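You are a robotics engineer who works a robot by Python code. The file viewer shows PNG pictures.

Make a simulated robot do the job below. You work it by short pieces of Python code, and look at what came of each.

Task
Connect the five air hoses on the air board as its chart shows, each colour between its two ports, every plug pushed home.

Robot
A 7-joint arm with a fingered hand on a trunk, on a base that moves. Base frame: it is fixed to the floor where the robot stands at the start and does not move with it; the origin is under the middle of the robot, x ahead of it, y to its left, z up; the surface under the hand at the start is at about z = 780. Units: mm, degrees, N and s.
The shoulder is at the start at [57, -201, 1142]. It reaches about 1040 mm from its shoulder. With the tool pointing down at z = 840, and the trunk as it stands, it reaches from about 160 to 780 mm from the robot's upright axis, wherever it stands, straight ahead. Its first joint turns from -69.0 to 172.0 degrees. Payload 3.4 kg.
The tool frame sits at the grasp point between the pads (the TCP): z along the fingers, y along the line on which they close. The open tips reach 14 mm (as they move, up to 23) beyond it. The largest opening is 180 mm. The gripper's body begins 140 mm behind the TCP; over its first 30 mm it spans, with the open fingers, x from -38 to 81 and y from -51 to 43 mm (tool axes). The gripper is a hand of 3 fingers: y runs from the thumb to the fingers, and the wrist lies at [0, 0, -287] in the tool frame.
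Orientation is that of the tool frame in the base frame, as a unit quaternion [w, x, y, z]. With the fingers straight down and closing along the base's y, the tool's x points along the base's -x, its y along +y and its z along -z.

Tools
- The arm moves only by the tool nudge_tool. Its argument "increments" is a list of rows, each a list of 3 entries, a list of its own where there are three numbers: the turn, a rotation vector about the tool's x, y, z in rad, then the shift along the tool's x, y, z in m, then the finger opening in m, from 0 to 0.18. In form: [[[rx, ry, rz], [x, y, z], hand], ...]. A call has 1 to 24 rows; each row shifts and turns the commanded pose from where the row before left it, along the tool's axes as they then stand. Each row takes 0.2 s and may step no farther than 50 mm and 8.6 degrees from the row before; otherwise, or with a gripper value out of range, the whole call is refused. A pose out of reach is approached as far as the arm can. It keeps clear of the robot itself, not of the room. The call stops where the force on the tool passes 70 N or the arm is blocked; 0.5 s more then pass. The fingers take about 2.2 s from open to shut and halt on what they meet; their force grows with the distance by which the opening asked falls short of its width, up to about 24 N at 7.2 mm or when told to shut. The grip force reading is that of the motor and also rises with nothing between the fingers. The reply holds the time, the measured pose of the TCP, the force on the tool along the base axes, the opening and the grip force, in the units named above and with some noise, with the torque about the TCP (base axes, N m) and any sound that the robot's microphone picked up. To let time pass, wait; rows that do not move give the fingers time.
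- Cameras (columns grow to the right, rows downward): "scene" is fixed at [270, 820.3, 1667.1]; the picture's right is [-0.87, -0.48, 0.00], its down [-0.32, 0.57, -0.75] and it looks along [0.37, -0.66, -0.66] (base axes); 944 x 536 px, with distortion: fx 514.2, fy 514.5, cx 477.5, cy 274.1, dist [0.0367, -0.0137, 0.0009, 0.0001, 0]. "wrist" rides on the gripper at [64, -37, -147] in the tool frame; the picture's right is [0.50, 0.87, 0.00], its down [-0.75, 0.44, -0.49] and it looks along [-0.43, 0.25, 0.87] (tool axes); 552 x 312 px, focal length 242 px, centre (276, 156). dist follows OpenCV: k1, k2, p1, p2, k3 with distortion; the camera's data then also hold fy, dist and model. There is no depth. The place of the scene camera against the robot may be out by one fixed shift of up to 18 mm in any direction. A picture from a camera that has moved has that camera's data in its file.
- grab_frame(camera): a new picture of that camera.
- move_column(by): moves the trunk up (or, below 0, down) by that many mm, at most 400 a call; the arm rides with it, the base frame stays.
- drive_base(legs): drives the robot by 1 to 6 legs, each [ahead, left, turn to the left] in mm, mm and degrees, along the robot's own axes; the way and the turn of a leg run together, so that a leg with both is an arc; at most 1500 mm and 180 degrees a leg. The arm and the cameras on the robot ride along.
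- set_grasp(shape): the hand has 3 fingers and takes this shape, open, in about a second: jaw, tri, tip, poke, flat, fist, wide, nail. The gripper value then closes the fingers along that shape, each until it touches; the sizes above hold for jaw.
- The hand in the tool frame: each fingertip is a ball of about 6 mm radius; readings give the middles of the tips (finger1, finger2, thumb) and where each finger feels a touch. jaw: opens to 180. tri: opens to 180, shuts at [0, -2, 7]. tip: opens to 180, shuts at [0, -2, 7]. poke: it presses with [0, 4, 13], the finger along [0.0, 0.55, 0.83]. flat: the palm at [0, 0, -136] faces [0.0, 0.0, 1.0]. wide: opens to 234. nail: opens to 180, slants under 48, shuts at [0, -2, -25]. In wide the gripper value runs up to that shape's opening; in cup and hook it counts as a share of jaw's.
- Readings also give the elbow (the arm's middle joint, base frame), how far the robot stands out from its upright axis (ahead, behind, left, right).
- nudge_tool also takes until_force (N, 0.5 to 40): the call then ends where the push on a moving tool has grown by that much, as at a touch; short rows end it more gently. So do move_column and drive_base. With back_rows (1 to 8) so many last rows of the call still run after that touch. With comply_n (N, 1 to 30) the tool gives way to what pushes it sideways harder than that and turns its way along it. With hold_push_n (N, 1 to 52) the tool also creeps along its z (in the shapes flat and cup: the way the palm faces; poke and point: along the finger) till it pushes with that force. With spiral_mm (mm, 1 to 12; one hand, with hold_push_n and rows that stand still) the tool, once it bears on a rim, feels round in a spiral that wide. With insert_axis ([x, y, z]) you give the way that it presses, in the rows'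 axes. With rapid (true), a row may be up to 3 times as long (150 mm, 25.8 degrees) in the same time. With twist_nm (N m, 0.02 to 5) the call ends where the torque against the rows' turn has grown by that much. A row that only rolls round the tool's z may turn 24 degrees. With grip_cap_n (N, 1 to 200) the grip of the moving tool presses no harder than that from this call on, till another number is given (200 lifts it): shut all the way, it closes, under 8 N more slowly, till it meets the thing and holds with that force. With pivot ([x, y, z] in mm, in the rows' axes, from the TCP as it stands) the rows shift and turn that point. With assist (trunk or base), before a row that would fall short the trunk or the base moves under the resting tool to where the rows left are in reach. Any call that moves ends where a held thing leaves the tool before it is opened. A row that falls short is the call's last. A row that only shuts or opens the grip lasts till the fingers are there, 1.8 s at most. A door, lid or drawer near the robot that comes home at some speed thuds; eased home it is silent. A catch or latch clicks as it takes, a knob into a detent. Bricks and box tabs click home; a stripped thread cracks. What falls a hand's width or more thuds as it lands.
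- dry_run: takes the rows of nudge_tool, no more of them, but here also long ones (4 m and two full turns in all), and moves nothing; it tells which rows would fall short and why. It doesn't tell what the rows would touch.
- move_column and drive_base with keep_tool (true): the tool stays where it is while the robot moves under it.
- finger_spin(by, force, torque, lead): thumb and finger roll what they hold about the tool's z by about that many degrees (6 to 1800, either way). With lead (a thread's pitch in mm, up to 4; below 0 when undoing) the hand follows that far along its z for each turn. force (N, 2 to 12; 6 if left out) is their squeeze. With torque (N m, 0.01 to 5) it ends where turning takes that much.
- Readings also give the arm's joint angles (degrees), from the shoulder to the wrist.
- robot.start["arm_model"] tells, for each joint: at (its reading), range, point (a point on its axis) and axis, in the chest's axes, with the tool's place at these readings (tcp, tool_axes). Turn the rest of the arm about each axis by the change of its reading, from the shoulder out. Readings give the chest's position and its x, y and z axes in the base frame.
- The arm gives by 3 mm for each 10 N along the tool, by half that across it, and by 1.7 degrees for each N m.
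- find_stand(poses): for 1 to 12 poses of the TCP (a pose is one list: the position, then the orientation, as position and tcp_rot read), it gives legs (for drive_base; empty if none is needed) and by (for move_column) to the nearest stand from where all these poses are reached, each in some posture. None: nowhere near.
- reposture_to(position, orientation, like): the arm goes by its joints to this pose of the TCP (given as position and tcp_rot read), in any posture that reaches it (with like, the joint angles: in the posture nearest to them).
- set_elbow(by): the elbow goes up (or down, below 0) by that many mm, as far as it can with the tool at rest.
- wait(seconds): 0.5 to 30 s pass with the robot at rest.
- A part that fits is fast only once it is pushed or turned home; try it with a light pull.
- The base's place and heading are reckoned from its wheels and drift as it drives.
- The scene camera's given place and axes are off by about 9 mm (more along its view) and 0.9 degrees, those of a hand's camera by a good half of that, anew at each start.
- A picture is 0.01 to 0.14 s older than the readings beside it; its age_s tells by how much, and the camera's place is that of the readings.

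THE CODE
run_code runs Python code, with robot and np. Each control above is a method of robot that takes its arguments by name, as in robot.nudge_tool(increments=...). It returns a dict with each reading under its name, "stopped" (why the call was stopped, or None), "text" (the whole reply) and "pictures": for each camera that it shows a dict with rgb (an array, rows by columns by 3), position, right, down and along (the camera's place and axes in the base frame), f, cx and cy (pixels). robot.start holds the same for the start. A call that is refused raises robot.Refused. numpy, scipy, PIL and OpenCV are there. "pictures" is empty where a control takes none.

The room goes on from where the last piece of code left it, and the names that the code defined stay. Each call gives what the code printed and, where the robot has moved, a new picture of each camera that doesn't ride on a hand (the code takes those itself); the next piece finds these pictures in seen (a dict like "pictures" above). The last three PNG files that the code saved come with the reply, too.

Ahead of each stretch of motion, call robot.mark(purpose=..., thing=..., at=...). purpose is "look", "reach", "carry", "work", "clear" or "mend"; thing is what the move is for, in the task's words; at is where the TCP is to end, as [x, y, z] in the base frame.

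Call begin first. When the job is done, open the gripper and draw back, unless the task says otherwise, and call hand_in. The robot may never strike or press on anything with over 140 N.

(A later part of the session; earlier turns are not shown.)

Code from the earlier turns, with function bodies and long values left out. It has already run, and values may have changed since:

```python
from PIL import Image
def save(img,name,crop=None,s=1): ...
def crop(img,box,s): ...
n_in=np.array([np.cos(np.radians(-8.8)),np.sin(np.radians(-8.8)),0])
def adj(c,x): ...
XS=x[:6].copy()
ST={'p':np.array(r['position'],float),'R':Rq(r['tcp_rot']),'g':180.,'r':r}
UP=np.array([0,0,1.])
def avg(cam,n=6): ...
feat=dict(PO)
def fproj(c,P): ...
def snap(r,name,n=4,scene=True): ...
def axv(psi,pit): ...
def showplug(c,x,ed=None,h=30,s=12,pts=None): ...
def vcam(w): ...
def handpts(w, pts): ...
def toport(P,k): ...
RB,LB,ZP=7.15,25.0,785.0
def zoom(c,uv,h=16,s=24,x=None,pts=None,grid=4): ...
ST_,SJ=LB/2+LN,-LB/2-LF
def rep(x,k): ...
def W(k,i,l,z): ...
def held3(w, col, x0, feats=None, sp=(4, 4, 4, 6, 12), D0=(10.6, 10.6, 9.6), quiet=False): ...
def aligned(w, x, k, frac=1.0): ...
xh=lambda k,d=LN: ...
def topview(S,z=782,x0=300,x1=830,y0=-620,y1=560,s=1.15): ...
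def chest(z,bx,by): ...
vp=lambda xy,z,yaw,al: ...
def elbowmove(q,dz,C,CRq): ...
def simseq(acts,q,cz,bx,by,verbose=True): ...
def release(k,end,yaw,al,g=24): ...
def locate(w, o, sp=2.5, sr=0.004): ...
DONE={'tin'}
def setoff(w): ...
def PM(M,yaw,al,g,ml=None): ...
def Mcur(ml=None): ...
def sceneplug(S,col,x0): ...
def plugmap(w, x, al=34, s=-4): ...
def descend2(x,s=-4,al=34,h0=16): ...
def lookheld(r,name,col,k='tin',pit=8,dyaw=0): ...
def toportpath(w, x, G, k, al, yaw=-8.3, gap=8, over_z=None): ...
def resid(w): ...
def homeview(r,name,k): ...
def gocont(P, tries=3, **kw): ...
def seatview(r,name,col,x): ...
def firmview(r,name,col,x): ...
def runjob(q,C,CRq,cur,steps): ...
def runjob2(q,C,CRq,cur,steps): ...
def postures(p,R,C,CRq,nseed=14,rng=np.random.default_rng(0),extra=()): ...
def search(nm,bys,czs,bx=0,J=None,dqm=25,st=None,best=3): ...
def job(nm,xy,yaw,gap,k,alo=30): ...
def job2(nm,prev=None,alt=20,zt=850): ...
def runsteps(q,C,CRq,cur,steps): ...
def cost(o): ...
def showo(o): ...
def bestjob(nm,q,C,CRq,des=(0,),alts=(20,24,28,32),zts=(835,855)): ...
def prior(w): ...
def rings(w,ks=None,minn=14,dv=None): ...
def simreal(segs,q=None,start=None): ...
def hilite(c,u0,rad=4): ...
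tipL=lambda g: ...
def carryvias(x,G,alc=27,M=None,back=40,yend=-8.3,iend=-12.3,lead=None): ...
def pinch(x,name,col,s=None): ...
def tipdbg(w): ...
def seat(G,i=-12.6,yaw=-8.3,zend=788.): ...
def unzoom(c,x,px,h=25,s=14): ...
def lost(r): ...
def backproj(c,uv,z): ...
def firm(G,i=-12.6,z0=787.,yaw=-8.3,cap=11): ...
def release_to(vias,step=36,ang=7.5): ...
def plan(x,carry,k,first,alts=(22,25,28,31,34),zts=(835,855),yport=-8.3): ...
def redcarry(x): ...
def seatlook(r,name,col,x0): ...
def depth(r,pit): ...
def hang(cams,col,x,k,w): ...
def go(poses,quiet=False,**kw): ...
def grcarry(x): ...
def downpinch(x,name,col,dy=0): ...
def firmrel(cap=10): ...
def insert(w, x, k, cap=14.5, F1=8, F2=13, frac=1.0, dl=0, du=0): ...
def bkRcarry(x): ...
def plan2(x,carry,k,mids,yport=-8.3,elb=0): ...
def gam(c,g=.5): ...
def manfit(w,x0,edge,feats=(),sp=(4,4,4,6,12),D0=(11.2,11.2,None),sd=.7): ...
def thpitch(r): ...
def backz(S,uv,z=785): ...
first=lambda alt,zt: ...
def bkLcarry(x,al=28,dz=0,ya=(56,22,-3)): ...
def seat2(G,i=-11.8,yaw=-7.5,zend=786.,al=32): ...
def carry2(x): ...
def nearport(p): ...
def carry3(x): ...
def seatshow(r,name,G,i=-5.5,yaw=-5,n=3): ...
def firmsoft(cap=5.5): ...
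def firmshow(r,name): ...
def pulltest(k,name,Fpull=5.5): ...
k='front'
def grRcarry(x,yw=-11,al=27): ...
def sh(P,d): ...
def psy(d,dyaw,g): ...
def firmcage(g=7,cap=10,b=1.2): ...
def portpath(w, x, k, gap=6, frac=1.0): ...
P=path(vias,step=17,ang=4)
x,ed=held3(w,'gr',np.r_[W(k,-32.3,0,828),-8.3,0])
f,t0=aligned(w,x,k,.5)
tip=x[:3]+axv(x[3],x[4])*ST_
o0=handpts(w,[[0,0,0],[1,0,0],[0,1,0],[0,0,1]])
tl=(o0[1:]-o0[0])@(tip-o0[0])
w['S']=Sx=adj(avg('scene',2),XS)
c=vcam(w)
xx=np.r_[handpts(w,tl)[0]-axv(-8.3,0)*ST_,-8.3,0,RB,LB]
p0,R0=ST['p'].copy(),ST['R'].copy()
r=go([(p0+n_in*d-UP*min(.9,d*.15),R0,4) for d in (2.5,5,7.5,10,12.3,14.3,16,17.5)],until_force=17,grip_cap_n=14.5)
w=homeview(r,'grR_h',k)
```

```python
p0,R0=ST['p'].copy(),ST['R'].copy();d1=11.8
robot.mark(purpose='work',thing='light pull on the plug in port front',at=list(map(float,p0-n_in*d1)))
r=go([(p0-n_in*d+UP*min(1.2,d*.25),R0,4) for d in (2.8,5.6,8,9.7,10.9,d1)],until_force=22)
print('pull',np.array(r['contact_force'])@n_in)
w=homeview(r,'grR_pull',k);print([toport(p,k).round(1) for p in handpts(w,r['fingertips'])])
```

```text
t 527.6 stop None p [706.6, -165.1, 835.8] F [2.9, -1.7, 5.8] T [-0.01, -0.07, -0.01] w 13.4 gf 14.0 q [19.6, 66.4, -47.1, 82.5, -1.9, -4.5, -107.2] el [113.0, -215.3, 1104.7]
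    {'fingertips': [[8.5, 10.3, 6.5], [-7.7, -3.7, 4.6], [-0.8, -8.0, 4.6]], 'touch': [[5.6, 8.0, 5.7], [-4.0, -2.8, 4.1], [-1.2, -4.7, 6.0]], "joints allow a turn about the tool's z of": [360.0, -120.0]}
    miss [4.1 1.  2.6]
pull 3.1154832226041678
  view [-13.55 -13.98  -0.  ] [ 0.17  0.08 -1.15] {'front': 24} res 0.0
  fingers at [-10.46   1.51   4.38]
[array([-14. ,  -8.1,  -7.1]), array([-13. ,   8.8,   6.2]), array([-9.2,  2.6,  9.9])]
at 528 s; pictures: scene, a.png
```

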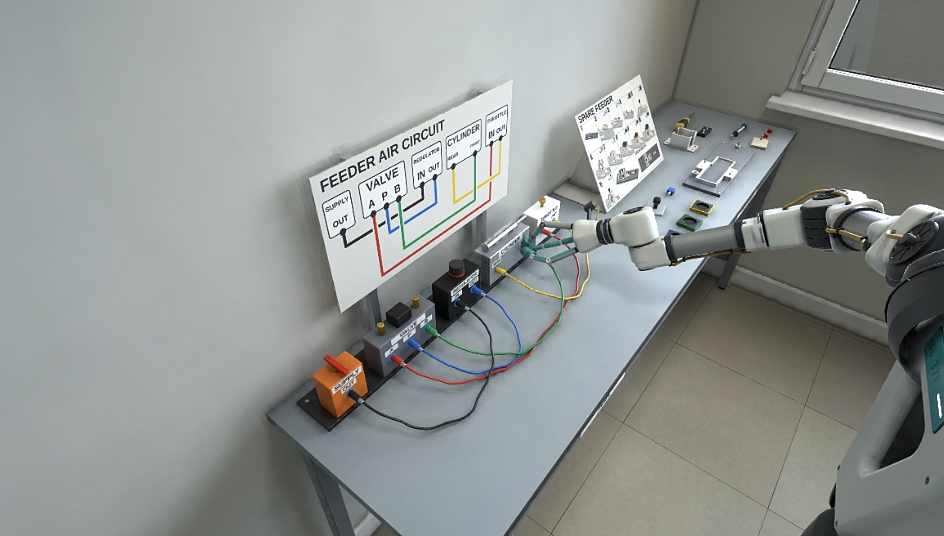

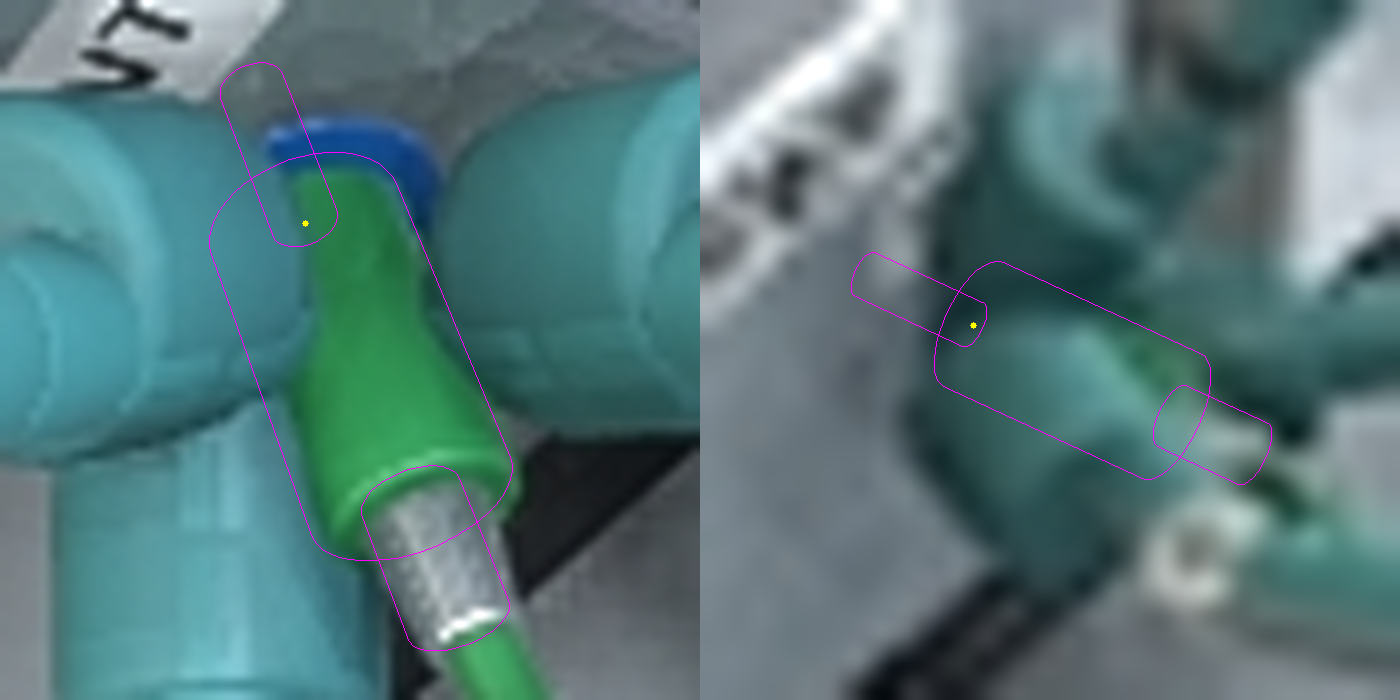

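```python
p0,R0=ST['p'].copy(),ST['R'].copy()
r=go([(p0-n_in*d+UP*d*.2,R0,4) for d in (1.1,2.1)],until_force=5)
print('pull',np.array(r['contact_force'])@n_in)
w=homeview(r,'grR_pull2',k);print([toport(p,k).round(1) for p in handpts(w,r['fingertips'])])
```

```text
t 528.3 stop None p [706.1, -165.1, 835.9] F [7.8, -1.9, 3.4] T [0.0, -0.09, 0.0] w 13.1 gf 14.0 q [19.3, 66.5, -46.8, 82.7, -2.0, -4.5, -107.2] el [116.5, -214.2, 1105.2]
    {'fingertips': [[8.5, 10.3, 6.5], [-7.7, -3.9, 4.2], [-0.8, -8.0, 4.6]], 'touch': [[6.3, 8.3, 7.2], None, [-0.5, -5.2, 5.0]], "joints allow a turn about the tool's z of": [360.0, -130.0]}
    miss [5.7 0.6 2.3]
pull 7.992847838477588
  view [-13.41 -14.07   0.1 ] [ 0.17  0.07 -1.16] {'front': 24} res 0.0
  fingers at [-10.82   1.35   4.55]
[array([-14.4,  -8.3,  -6.9]), array([-13.6,   8.6,   6.7]), array([-9.6,  2.5, 10. ])]
at 528 s; pictures: scene, a.png
```

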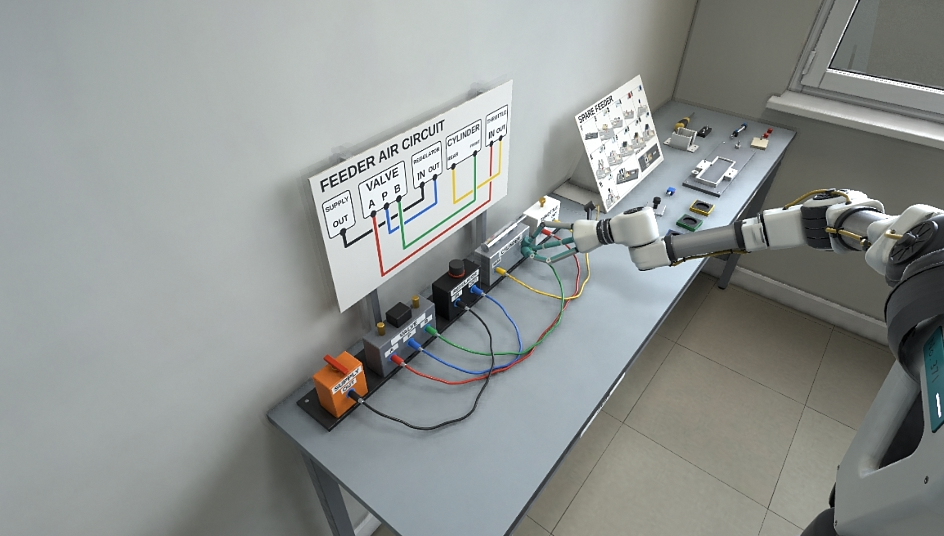

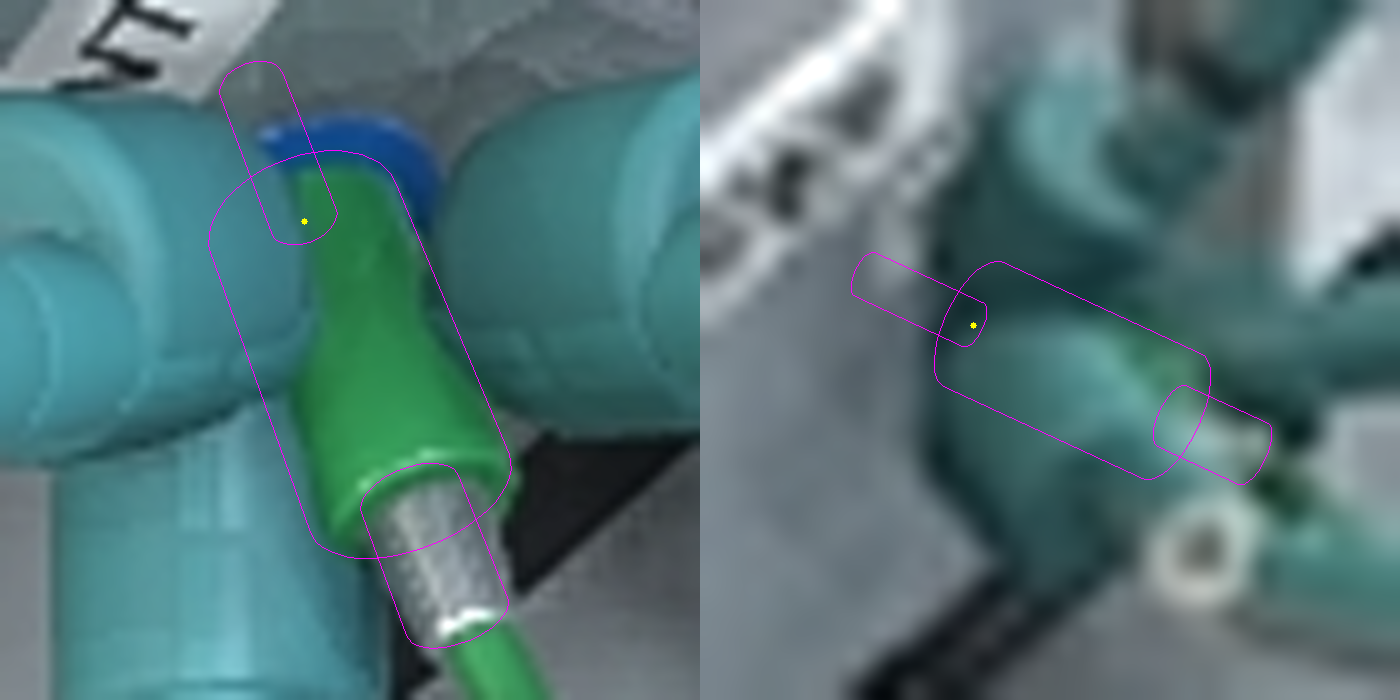

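```python
DONE.add('front');setoff(w)
Pa=release_to([PM([625,-172,895],0,27,45),PM([585,-170,925],-8,27,60)])
showo(simreal([('go',Pa)]))
robot.mark(purpose='clear',thing='right plug of the green hose',at=list(map(float,Pa[-1][0])))
r=go(Pa)
w=snap(r,'final',n=6,scene=False);locate(w,rings(w));c=vcam(w);Sx=adj(avg('scene',10),XS)
ks=['sup','A','P','B','rin','rout','rear','front','tin','tout']
tiles=[showplug(Sx,xh(q),None,13,12,pts=feat[q]) for q in ks]
Image.fromarray(np.vstack([np.hstack(tiles[:5]),np.hstack(tiles[5:])])).save('a.png')
save(w['rgb'],'b.png',None,2)
Image.fromarray(crop(Sx['rgb'],(280,70,680,450),3)).save('c.png')
```

```text
go      -33   74    1  116  -14  -31  -88 |    9 -248 1161 sv 0.16 e 0 z 1103..1161 dq 16
t 530.5 stop None p [588.3, -152.0, 935.1] F [-0.7, 1.1, -0.7] T [0.02, 0.06, 0.04] w 59.6 gf 0.0 q [-35.5, 77.2, 2.2, 116.9, -15.8, -32.9, -84.9] el [15.7, -248.0, 1179.4]
    {'fingertips': [[30.3, 18.4, 7.6], [-30.8, 17.9, 6.8], [0.4, -37.3, 6.6]], "joints allow a turn about the tool's z of": [360.0, -100.0]}
    miss [0.5 4.4 1.6]
  no ports in view
at 531 s; pictures: scene, a.png, b.png, c.png
```

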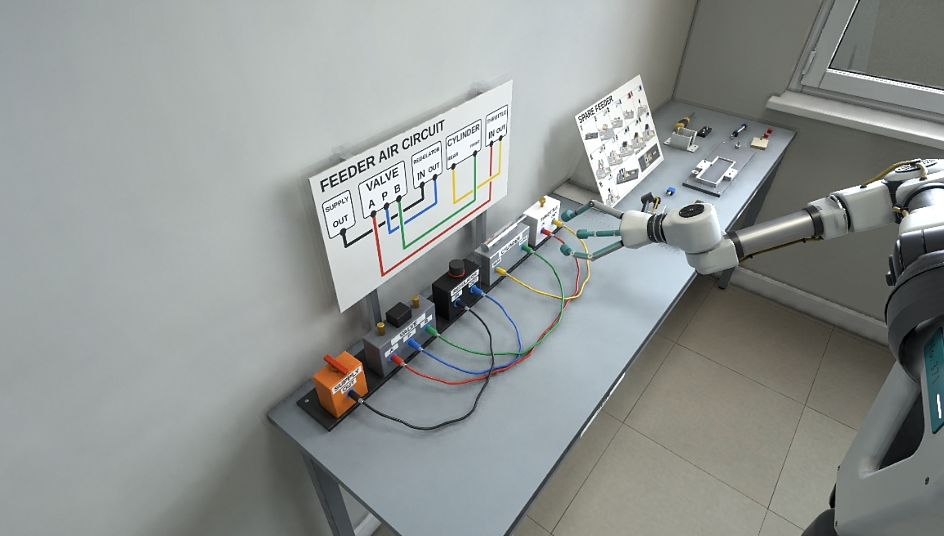

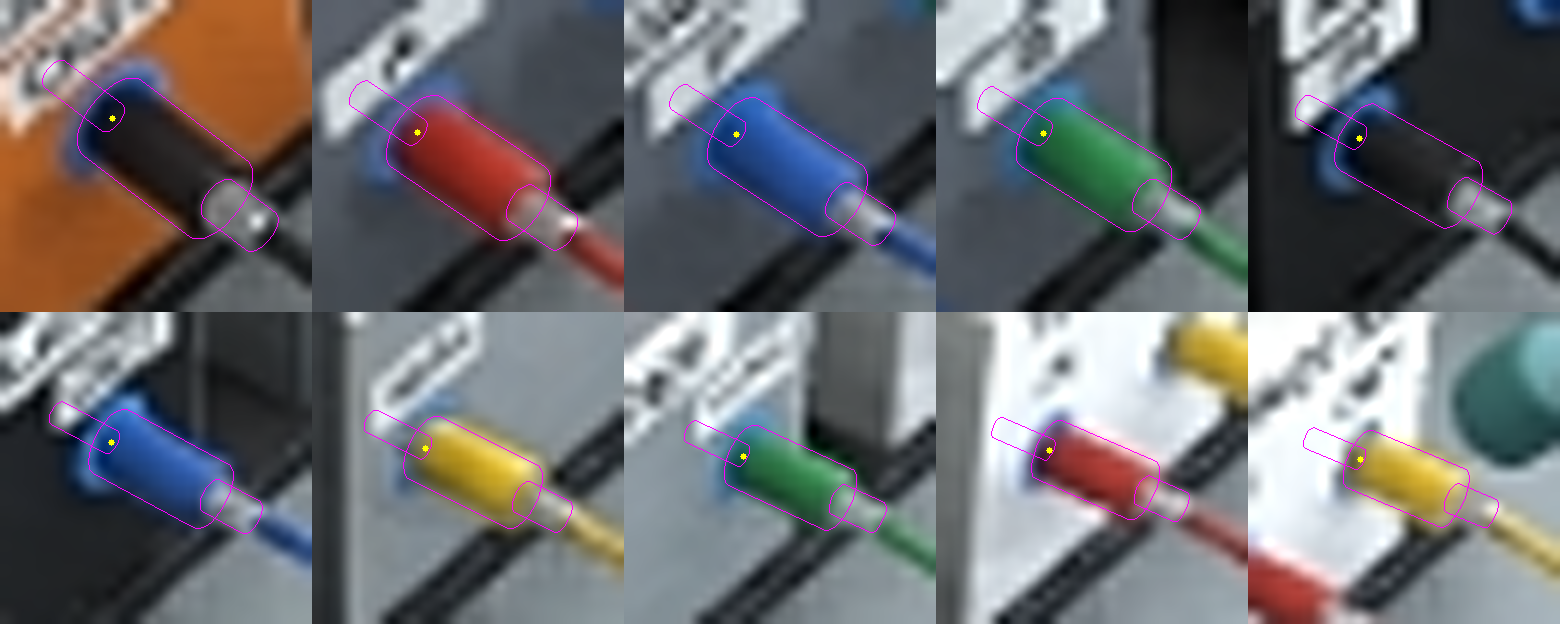

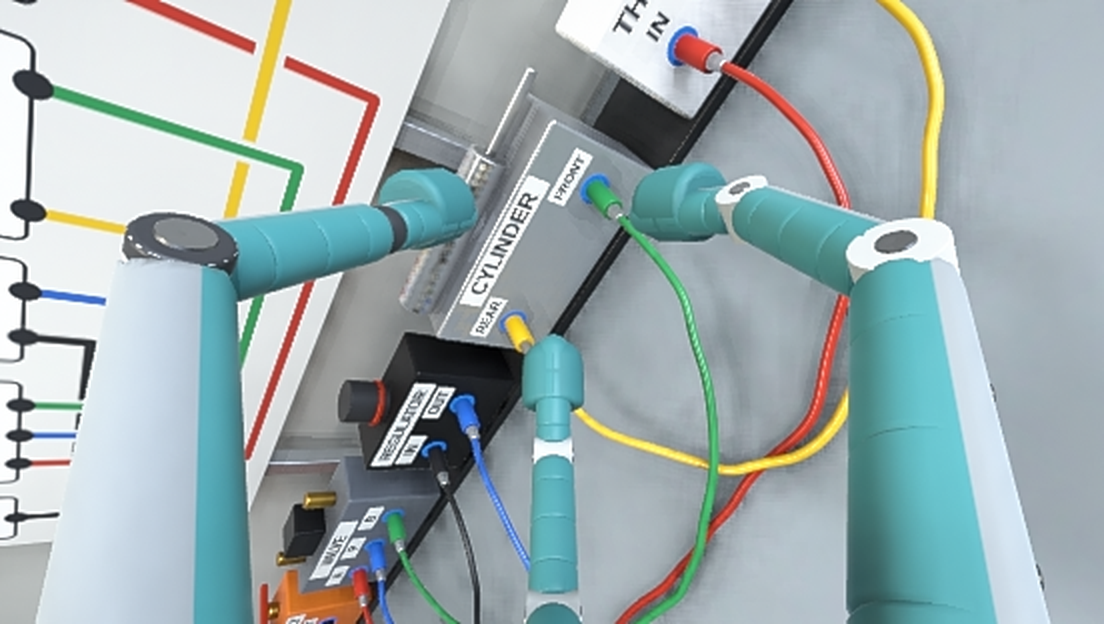

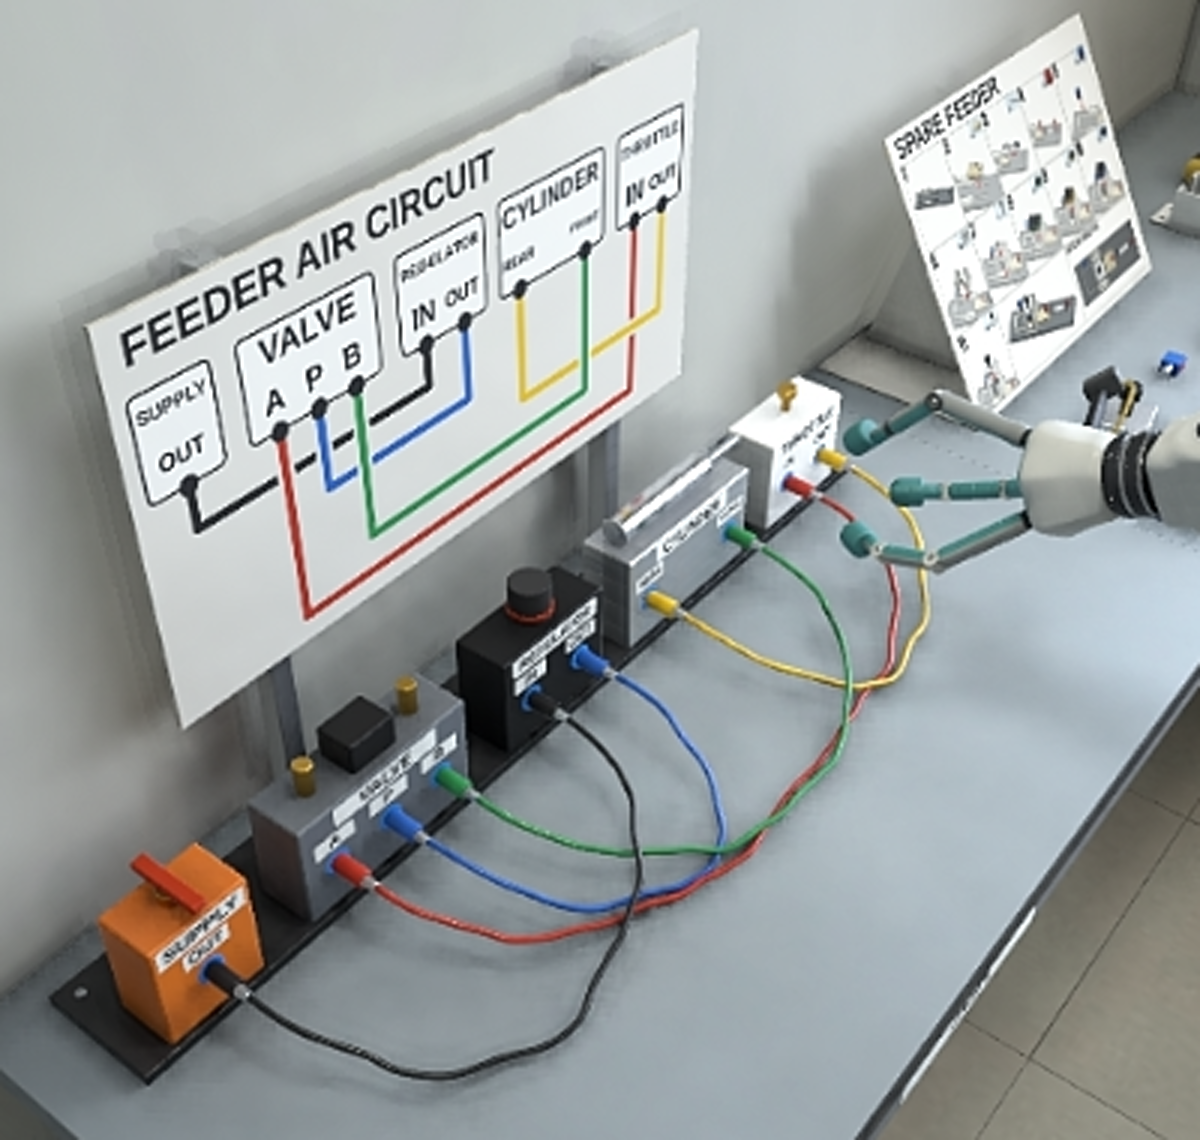

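```python
s0=robot.start['pictures']['scene']['rgb'];s1=Sx['rgb']
Image.fromarray(np.vstack([crop(s0,(280,70,810,450),1.6),crop(s1,(280,70,810,450),1.6)])).save('a.png')
```

```text
at 531 s; pictures: a.png
```

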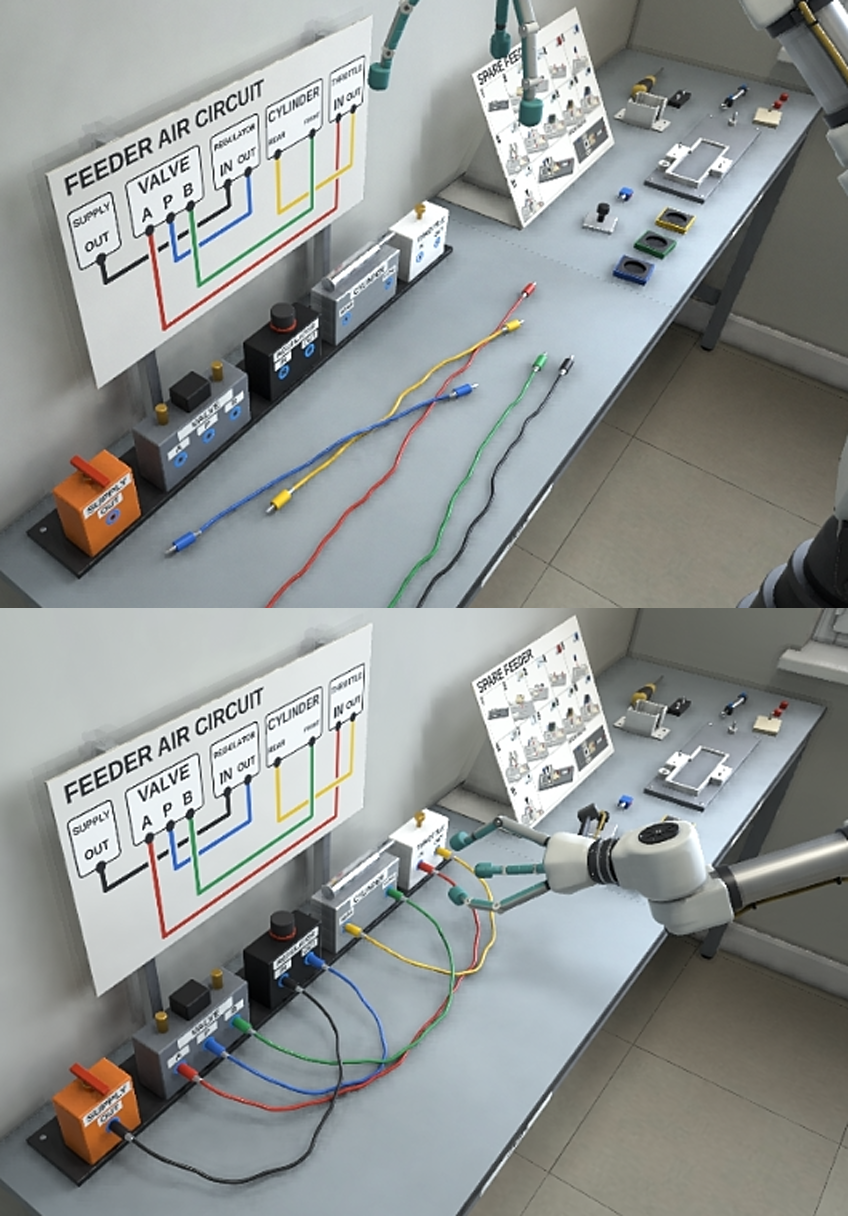

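Request:
hand_in()

```text
Handed in.
```

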